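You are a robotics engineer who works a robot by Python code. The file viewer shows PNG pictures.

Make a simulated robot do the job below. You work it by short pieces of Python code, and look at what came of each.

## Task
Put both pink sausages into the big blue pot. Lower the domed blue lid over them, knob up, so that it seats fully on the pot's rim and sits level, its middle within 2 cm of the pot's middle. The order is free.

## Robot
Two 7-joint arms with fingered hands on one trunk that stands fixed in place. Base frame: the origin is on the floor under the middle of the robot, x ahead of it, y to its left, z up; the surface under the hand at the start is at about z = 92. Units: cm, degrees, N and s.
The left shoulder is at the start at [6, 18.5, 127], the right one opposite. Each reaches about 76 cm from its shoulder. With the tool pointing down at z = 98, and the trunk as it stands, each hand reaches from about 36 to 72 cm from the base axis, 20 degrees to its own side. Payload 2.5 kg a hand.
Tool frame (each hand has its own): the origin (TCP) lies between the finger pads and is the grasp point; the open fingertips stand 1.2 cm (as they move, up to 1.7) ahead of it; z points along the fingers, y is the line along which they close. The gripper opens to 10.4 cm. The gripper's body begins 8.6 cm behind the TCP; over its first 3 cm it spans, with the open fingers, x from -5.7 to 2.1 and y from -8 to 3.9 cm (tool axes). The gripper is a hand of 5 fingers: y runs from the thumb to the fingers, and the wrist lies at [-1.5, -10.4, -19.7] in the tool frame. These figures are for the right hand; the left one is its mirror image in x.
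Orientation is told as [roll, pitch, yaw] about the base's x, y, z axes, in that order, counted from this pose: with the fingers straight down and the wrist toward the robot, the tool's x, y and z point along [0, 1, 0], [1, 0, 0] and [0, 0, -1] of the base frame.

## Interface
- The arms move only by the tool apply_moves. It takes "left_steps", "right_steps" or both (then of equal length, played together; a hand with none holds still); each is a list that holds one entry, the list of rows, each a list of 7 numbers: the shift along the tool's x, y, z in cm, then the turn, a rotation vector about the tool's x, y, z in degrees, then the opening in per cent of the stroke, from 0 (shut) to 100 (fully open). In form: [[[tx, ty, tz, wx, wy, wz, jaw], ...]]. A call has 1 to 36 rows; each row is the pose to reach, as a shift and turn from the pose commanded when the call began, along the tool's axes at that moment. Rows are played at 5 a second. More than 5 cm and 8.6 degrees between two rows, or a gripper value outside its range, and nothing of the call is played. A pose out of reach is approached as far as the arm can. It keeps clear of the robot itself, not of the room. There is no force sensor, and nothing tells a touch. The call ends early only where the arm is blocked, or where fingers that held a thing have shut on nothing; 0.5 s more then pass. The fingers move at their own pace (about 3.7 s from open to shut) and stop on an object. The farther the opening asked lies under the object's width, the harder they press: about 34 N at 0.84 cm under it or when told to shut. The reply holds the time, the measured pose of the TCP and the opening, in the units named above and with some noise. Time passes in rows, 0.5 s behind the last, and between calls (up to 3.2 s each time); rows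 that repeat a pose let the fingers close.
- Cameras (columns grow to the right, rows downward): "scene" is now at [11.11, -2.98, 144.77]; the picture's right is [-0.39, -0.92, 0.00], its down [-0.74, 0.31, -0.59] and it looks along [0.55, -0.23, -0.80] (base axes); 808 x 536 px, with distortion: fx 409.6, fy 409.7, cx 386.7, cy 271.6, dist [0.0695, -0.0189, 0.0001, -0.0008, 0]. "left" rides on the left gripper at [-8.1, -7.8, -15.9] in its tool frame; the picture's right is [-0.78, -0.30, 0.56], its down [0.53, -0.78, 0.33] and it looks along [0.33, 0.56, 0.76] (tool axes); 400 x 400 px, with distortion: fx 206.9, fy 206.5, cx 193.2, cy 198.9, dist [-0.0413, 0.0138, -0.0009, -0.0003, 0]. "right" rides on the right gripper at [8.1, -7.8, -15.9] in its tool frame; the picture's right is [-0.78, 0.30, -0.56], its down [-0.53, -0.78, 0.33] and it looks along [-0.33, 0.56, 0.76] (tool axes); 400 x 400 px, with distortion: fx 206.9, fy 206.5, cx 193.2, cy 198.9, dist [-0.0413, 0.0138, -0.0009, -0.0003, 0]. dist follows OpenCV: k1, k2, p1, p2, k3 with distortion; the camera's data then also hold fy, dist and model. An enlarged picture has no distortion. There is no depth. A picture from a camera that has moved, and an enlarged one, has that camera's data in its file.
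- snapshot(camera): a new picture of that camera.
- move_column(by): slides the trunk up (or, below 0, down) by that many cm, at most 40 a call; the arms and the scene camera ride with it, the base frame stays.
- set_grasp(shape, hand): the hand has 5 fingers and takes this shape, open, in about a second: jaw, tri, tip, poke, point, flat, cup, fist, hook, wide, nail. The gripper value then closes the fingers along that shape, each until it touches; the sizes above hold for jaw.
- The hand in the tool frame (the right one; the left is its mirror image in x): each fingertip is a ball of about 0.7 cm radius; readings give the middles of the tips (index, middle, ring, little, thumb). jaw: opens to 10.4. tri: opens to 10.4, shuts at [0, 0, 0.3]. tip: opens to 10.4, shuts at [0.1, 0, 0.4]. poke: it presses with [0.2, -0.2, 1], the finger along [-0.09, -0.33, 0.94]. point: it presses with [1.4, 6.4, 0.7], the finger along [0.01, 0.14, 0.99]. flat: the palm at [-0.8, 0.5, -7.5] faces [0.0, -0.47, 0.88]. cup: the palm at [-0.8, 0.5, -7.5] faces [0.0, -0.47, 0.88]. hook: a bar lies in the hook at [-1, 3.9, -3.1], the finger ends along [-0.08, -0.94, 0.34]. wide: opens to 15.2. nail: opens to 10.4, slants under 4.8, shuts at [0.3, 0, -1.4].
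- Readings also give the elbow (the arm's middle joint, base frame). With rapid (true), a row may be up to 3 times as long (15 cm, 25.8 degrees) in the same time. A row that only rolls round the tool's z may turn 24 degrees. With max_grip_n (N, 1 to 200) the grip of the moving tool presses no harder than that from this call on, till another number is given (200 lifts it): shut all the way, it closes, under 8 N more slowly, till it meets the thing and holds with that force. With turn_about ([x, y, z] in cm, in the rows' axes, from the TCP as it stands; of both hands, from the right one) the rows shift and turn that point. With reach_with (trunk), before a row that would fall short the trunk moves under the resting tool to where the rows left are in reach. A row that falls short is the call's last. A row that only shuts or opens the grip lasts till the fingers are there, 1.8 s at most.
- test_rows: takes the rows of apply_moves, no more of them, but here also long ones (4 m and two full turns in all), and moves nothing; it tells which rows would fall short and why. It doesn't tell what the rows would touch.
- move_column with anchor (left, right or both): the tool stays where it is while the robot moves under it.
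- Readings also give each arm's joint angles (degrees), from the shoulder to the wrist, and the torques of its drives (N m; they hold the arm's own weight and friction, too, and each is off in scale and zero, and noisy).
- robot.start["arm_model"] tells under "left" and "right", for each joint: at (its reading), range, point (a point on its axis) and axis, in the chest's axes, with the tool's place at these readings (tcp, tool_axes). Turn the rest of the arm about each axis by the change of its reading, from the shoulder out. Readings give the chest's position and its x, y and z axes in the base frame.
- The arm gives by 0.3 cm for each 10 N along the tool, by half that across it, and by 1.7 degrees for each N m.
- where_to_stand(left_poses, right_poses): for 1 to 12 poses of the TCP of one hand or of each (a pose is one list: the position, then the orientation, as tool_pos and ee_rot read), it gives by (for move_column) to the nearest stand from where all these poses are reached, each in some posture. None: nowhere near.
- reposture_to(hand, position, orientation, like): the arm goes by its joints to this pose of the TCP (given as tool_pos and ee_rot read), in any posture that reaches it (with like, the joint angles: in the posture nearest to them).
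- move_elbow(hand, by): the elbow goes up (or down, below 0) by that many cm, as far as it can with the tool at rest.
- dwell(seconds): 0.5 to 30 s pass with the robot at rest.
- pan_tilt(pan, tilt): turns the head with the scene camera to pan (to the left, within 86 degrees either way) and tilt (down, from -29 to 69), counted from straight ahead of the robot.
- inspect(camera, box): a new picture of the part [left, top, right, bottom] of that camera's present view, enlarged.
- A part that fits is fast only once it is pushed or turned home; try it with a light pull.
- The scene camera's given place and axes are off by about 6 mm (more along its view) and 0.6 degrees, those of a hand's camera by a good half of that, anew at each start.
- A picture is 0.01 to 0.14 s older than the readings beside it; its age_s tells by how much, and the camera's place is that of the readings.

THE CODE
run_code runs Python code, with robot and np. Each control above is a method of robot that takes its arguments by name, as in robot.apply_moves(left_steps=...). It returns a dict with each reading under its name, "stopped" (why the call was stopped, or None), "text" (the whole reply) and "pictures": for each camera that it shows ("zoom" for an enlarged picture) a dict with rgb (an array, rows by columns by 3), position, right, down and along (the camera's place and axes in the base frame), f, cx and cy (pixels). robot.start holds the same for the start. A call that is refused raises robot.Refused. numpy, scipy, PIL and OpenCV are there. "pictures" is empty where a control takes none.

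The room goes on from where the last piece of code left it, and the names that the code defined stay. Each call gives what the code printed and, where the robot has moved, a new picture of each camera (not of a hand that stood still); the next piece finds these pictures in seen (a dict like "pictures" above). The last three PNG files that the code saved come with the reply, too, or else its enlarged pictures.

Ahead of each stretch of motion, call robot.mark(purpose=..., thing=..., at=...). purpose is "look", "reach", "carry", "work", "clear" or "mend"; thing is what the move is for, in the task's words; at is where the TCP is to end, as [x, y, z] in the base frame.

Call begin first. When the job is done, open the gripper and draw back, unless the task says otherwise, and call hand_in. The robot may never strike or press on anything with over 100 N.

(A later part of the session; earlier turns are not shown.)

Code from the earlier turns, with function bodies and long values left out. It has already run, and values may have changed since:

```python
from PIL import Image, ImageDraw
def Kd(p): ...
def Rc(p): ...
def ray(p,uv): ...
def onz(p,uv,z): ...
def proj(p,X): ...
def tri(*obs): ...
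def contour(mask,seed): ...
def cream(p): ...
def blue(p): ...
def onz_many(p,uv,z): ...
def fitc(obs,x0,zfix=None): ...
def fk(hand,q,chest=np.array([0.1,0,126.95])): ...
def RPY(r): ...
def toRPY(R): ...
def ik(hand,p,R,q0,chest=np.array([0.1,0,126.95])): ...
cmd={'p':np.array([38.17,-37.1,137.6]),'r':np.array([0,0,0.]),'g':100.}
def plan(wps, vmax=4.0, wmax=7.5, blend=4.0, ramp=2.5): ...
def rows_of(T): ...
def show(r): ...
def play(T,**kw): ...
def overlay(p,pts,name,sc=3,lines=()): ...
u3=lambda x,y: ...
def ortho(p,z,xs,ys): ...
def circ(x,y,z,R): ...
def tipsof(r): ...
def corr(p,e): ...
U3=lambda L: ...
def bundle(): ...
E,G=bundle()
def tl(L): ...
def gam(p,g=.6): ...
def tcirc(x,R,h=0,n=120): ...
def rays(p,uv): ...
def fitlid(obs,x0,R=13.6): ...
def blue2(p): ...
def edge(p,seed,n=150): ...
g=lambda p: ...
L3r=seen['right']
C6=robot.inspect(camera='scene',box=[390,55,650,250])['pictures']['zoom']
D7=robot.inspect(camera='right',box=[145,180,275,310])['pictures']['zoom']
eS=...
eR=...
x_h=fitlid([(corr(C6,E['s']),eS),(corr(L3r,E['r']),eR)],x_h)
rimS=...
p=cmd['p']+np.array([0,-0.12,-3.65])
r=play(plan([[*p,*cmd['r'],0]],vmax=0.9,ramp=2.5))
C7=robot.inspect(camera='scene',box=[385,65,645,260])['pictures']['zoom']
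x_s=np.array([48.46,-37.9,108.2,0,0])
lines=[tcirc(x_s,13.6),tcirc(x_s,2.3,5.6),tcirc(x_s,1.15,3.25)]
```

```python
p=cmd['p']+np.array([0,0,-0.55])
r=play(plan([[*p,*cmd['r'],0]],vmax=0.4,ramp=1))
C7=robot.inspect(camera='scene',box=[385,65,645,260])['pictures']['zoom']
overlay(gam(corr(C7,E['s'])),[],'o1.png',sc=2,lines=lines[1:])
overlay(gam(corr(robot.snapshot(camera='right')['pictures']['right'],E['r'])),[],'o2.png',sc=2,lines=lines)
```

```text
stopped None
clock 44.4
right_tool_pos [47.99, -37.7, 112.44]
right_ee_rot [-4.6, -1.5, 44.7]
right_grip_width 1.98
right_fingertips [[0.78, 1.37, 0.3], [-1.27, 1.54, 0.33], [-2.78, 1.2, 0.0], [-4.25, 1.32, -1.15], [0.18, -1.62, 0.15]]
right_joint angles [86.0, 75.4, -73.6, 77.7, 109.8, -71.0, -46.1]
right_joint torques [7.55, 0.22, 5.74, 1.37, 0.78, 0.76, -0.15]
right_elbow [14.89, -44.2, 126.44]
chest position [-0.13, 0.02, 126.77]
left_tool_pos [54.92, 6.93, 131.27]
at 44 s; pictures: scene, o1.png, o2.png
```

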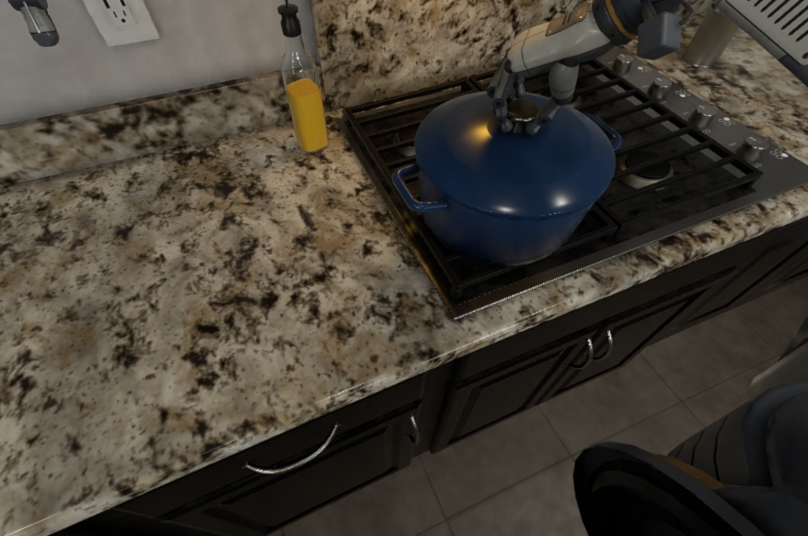

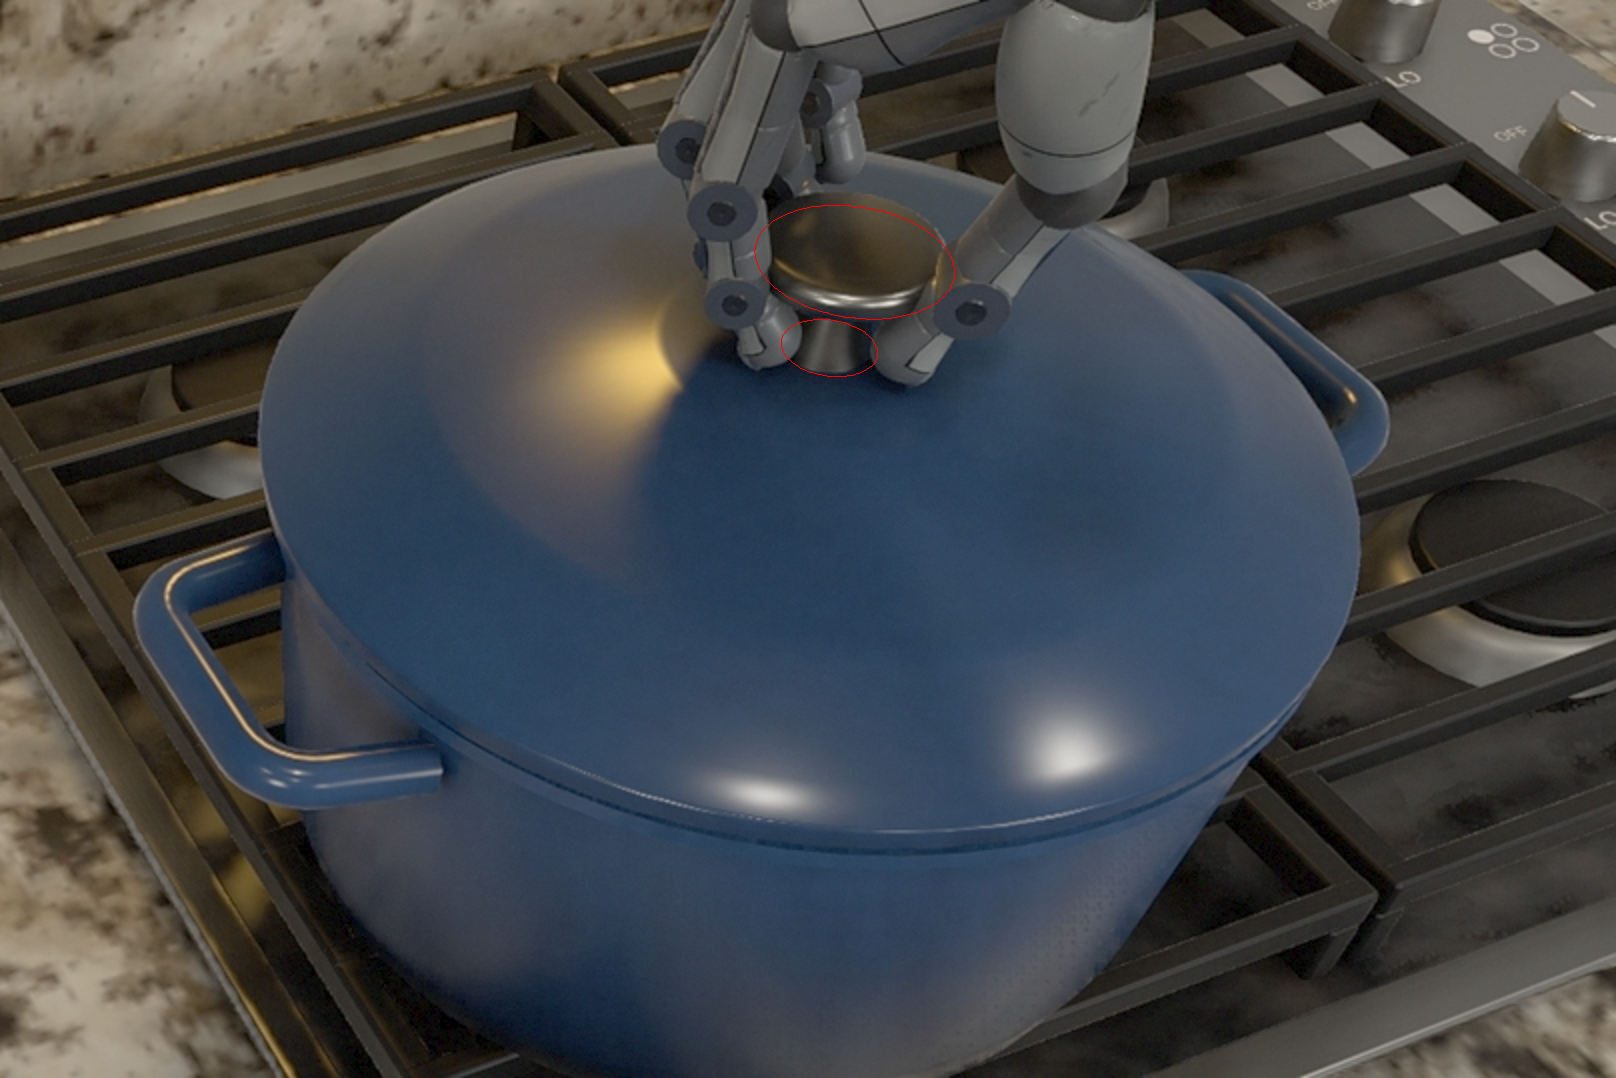

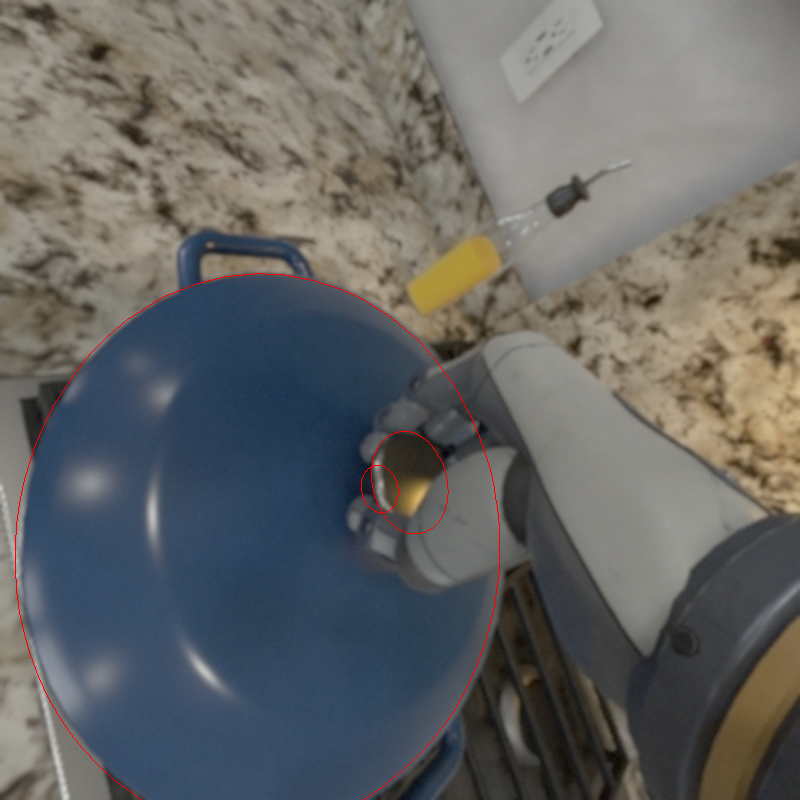

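```python
for i,b in enumerate(([400,140,490,215],[470,190,560,240],[555,150,645,220])):
    c=robot.inspect(camera='scene',box=b)['pictures']['zoom']
    Image.fromarray(gam(c,.5)['rgb']).resize((1212,808),Image.BICUBIC).save(f'seam{i}.png')
```

```text
at 44 s; pictures: seam0.png, seam1.png, seam2.png
```

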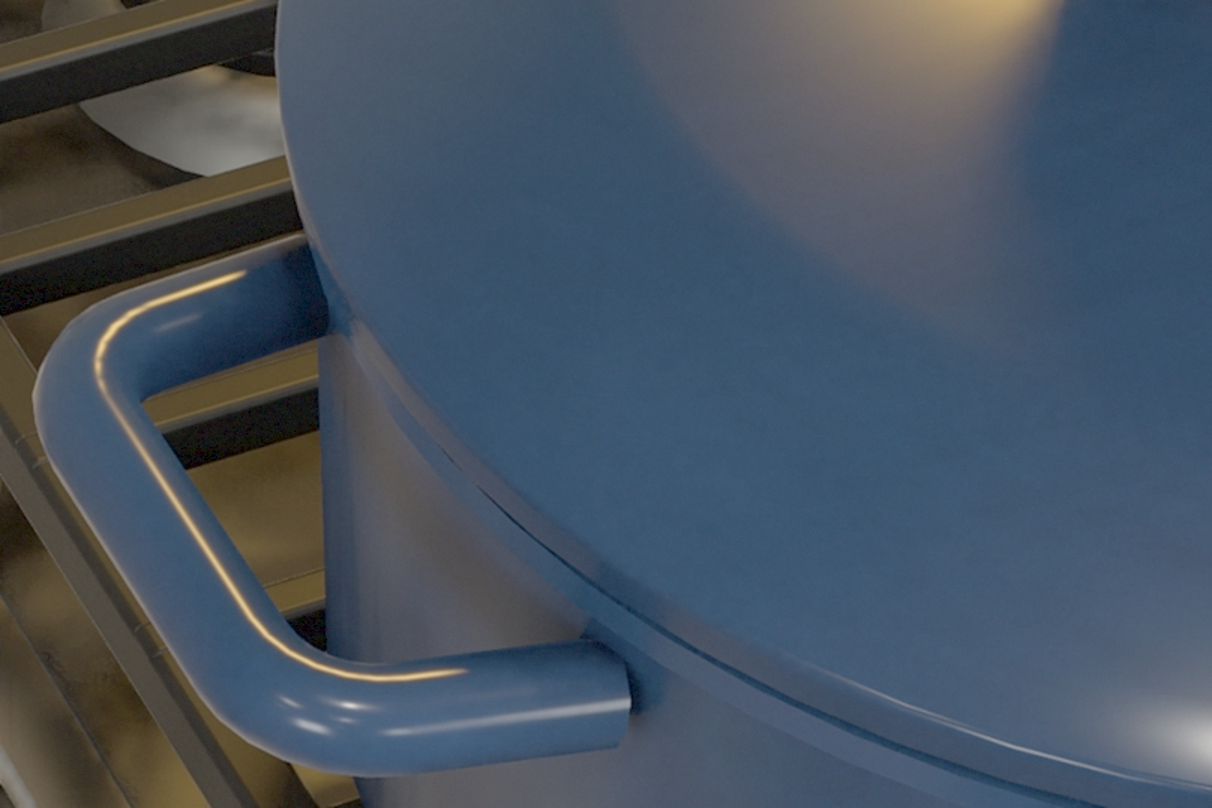

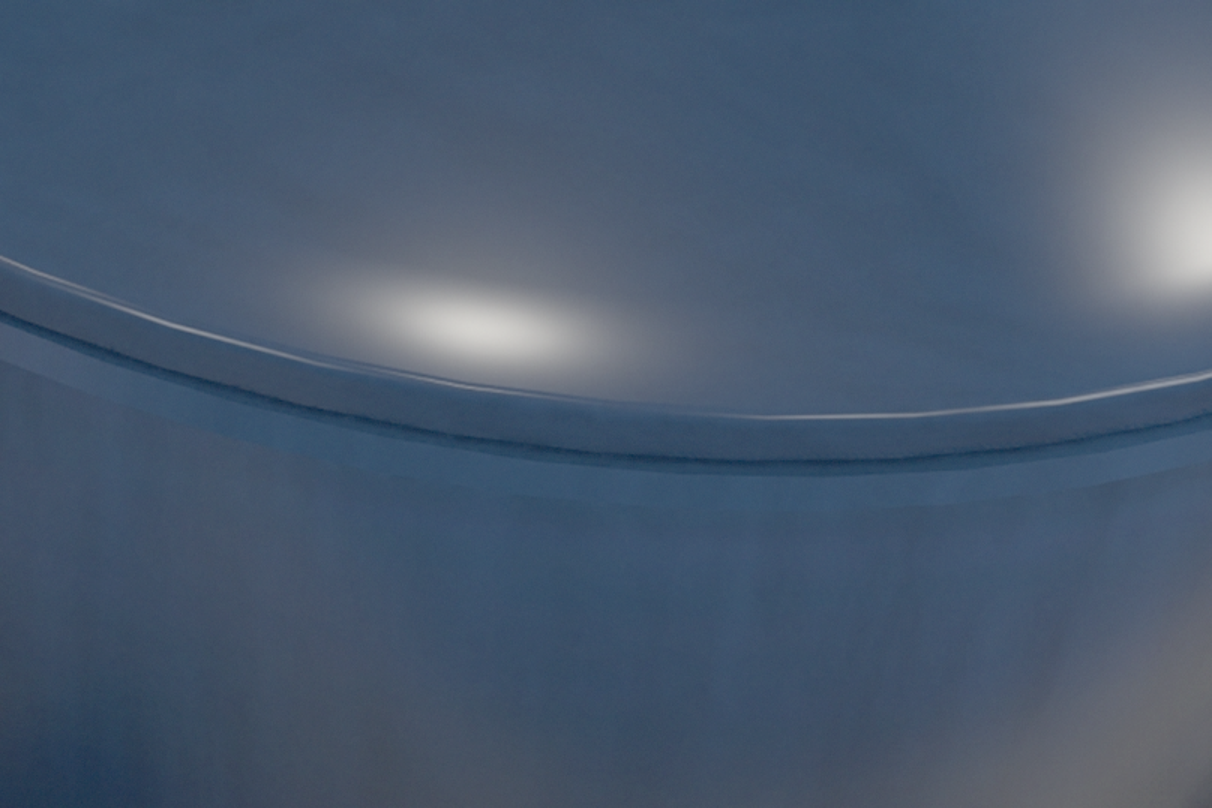

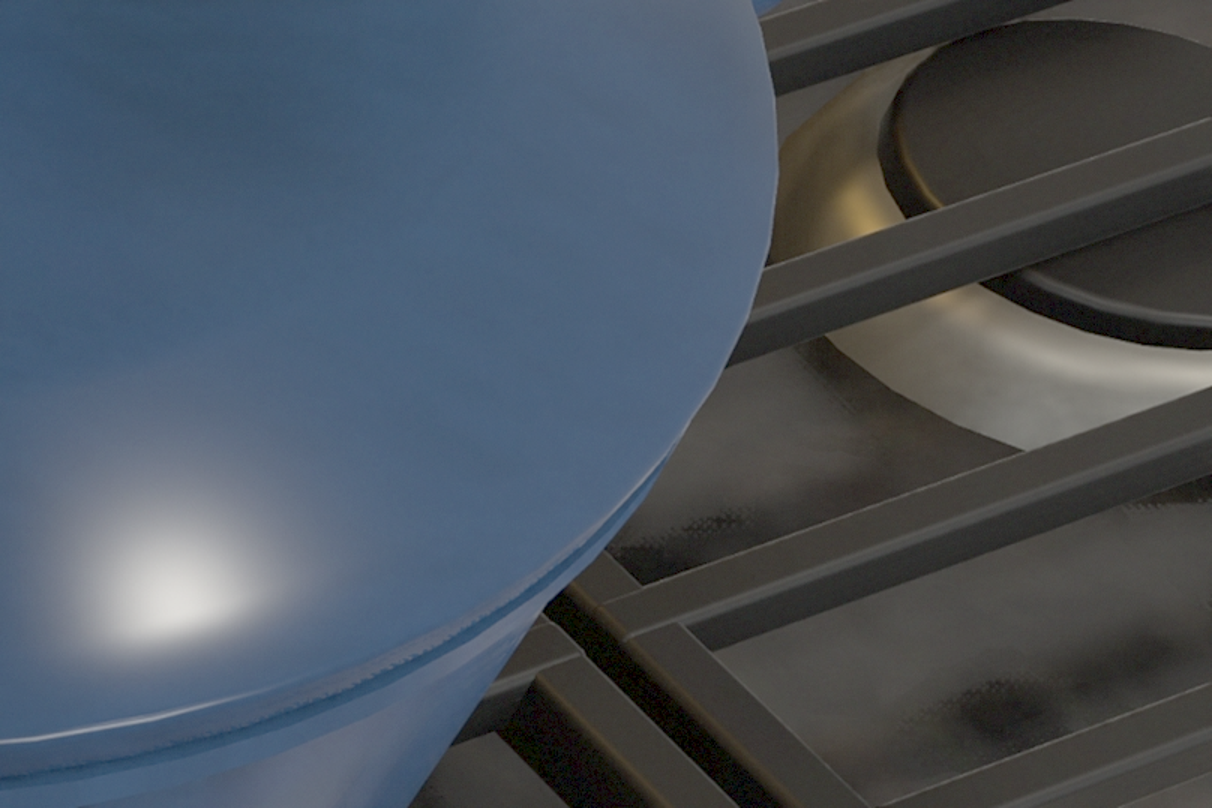

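```python
robot.mark(purpose='clear',thing='domed blue lid',at=[40,-40,126])
p=cmd['p'].copy();rr=cmd['r'].copy();save=dict(cmd)
pre=[[p[0],p[1],p[2]+.35,*rr,28],[p[0],p[1],p[2]+.9,*rr,34],[p[0],p[1],p[2]+.9,*rr,72]]
cmd.update(p=p+[0,0,.9],g=72.)
T=plan([[p[0]-.3,p[1],122,*rr,85],[40,-40,126,*rr,100]],blend=4,vmax=3,ramp=2.5)
cmd.update(save);T=np.vstack([pre,T])
t=robot.test_rows(right_steps=[rows_of(T)]); print(len(T),t['text'])
if 'every row is in reach' in t['text']:
    r=play(T)
    C8=robot.inspect(camera='scene',box=[385,65,645,260])['pictures']['zoom']
    R8=robot.snapshot(camera='right')['pictures']['right']
    overlay(gam(corr(C8,E['s'])),[],'o1.png',sc=2,lines=lines[1:])
    overlay(gam(corr(R8,E['r'])),[],'o2.png',sc=3,lines=lines)
```

```text
11 every row is in reach
right fingertips at the last pose, as now bent (base frame): [[40.4, -38.4, 125.7], [41.9, -39.7, 125.9], [42.7, -41.1, 126.3], [43.7, -41.9, 127.6], [38.6, -40.9, 125.8]]
stopped None
clock 48.3
right_tool_pos [39.97, -40.0, 126.13]
right_ee_rot [-4.9, -1.4, 45.0]
right_grip_width 10.11
right_fingertips [[0.64, 5.48, 0.42], [-1.08, 5.83, 0.35], [-2.82, 6.02, 0.01], [-4.27, 5.71, -1.9], [-0.01, -5.94, 0.2]]
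right_joint angles [104.3, 80.3, -64.6, 79.5, 108.8, -97.3, -38.7]
right_joint torques [5.65, -2.49, 4.49, 0.57, 0.41, 0.61, 0.02]
right_elbow [11.7, -44.88, 129.23]
chest position [-0.06, -0.06, 127.03]
left_tool_pos [54.9, 6.96, 131.3]
at 48 s; pictures: scene, right, o1.png, o2.png
```

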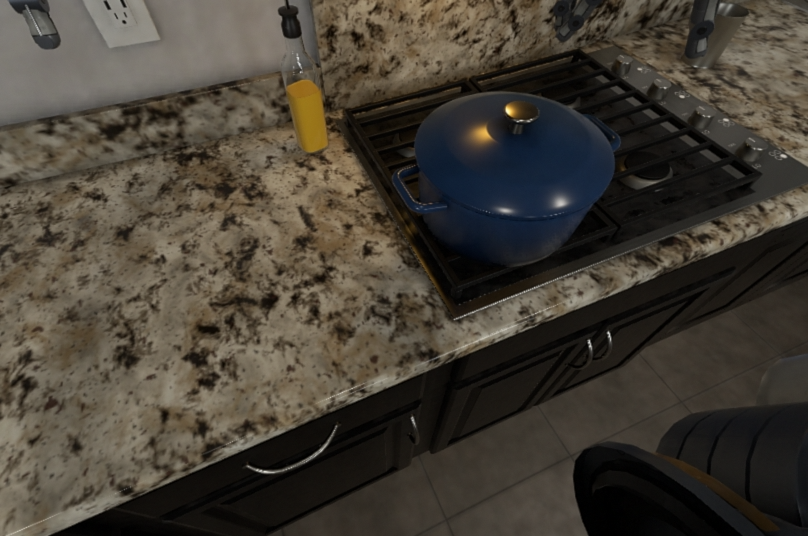

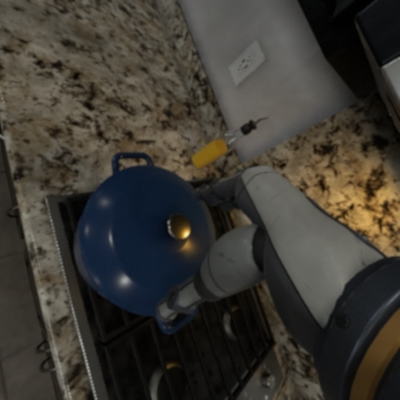

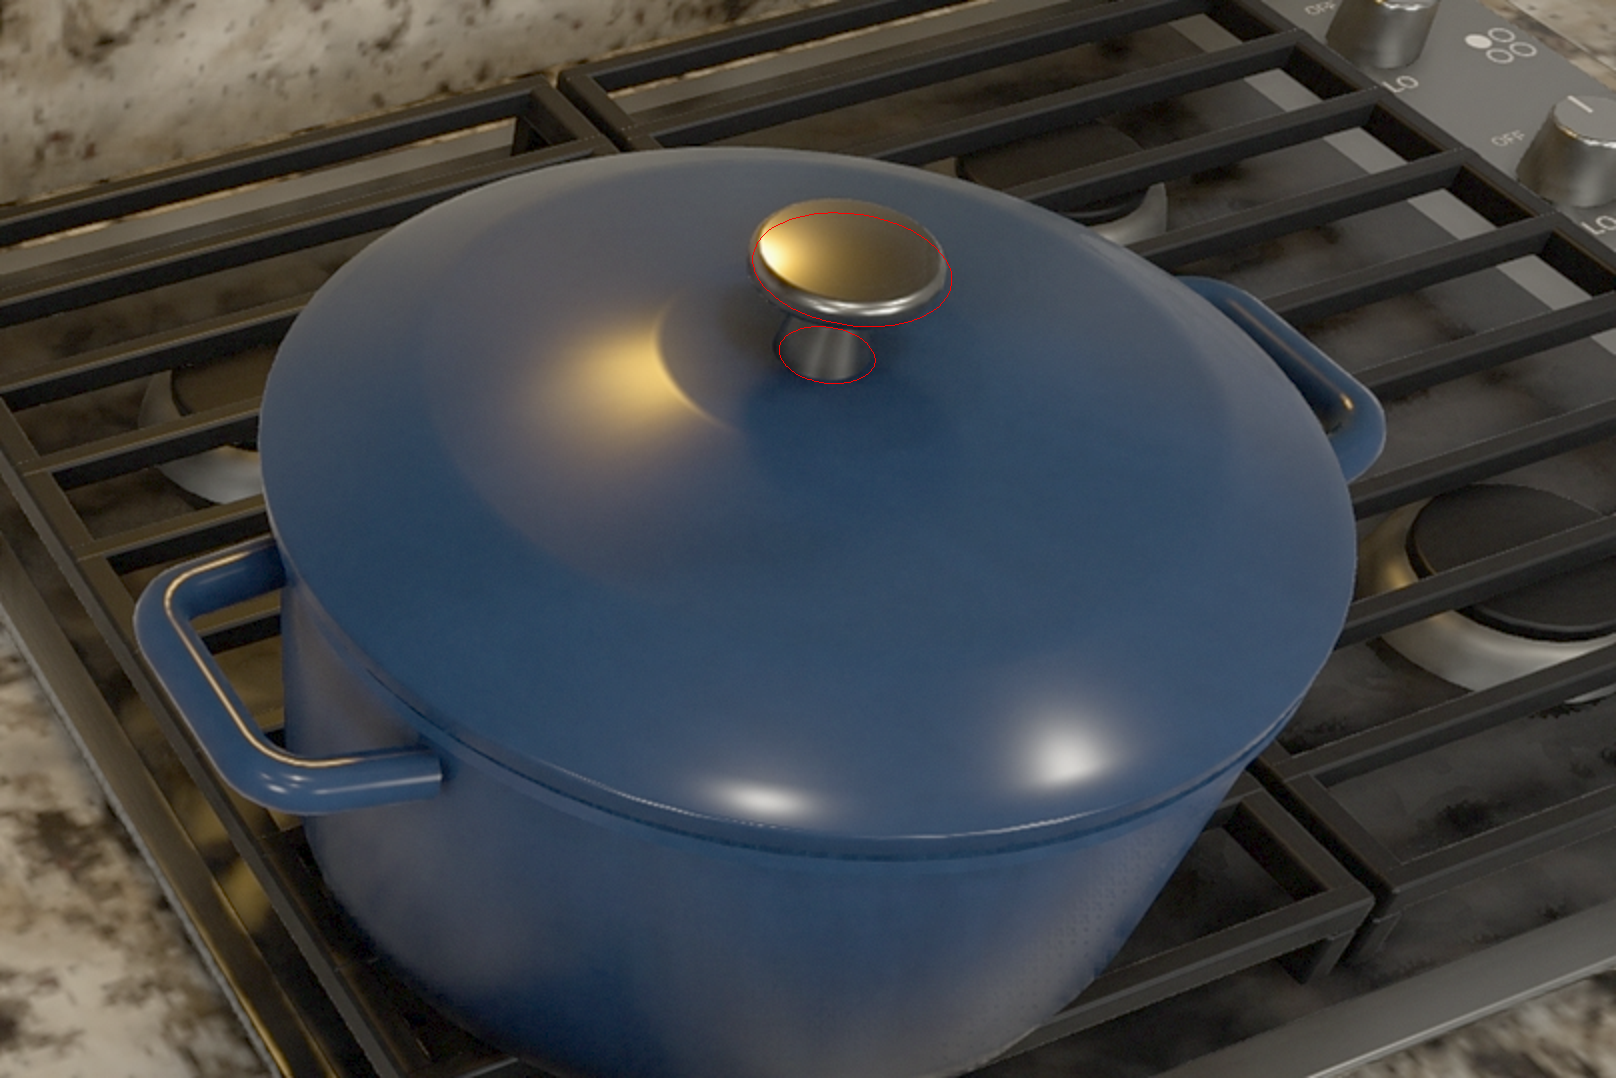

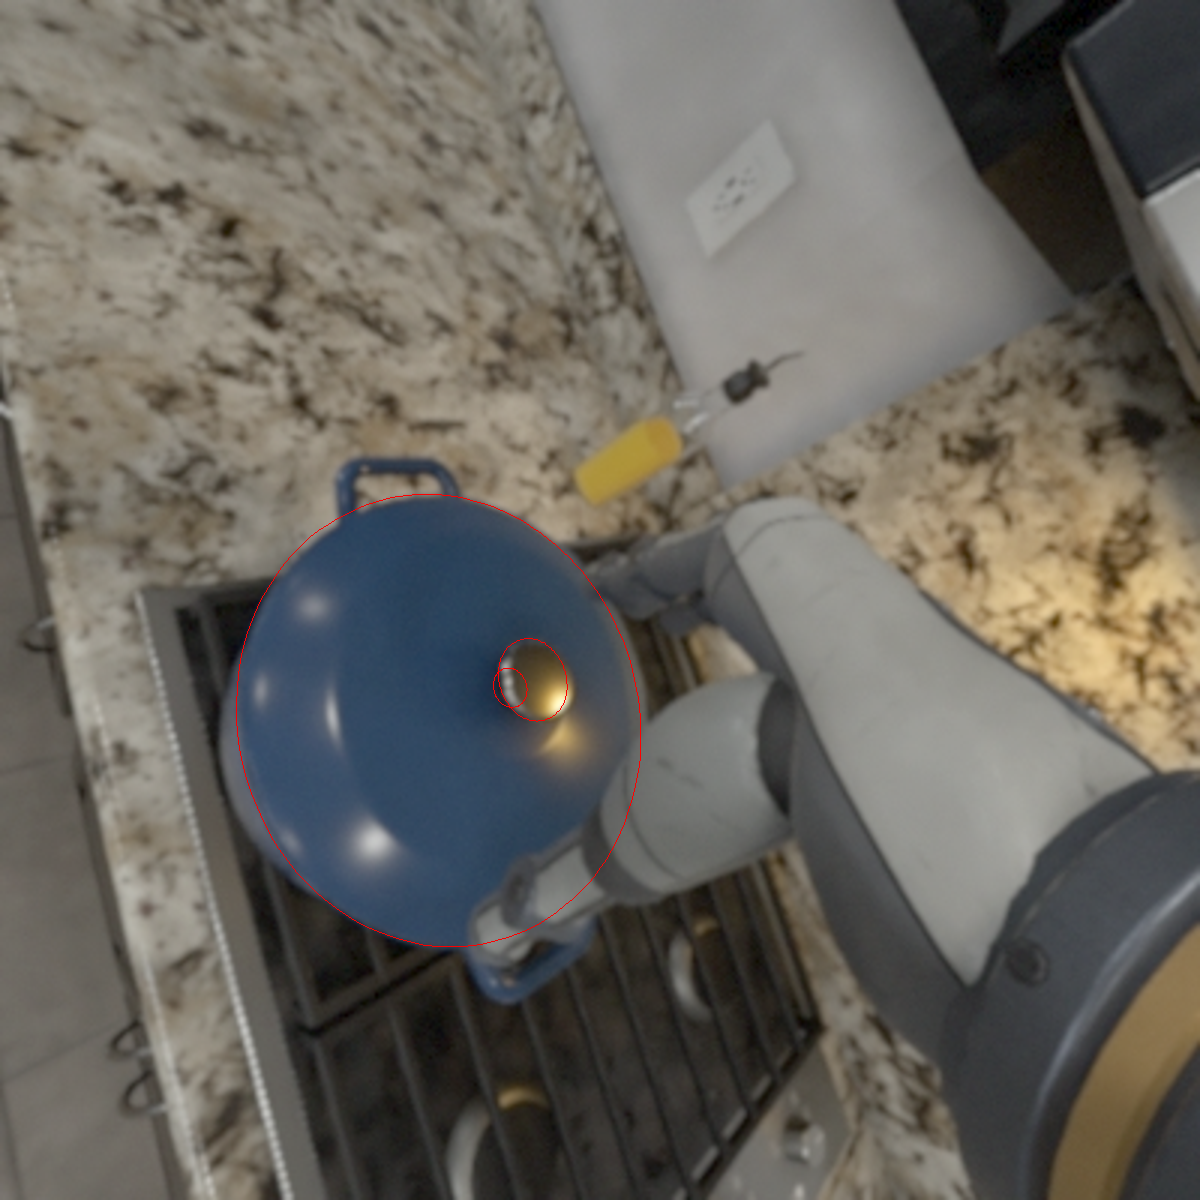

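```python
eS=np.array([(258,440),(275,352),(340,268),(440,203),(560,163),(700,148),(850,156),(1000,193),(1130,250),(1240,325),(1320,420),(1356,540),(1335,650),(1270,735),(1150,808),(1020,845),(880,853),(740,836),(600,800),(470,745),(370,672)],float)/2-.5
eR=U3([(340,521),(400,499),(480,502),(540,528),(590,575),(646,700),(280,575),(247,650),(340,912),(400,941),(450,947)])
xf=fitlid([(corr(C8,E['s']),eS),(corr(R8,E['r']),eR)],x_s)
print('offset',np.linalg.norm(xf[:2]-G['rim'][:2]).round(2),'tilt',np.hypot(*xf[3:]).round(1))
print('knob',tri((corr(C8,E['s']),(849/2,262/2)),(corr(R8,E['r']),u3(537,682))))
```

```text
[ 48.63 -37.97 108.43  -0.86  -1.23] med 0.047
offset 0.16 tilt 1.5
knob (array([ 48.73, -38.09, 113.69]), [0.04, 0.04])
at 48 s; pictures: none, as the robot has not moved
```

Request:
hand_in()

```text
Handed in.
```

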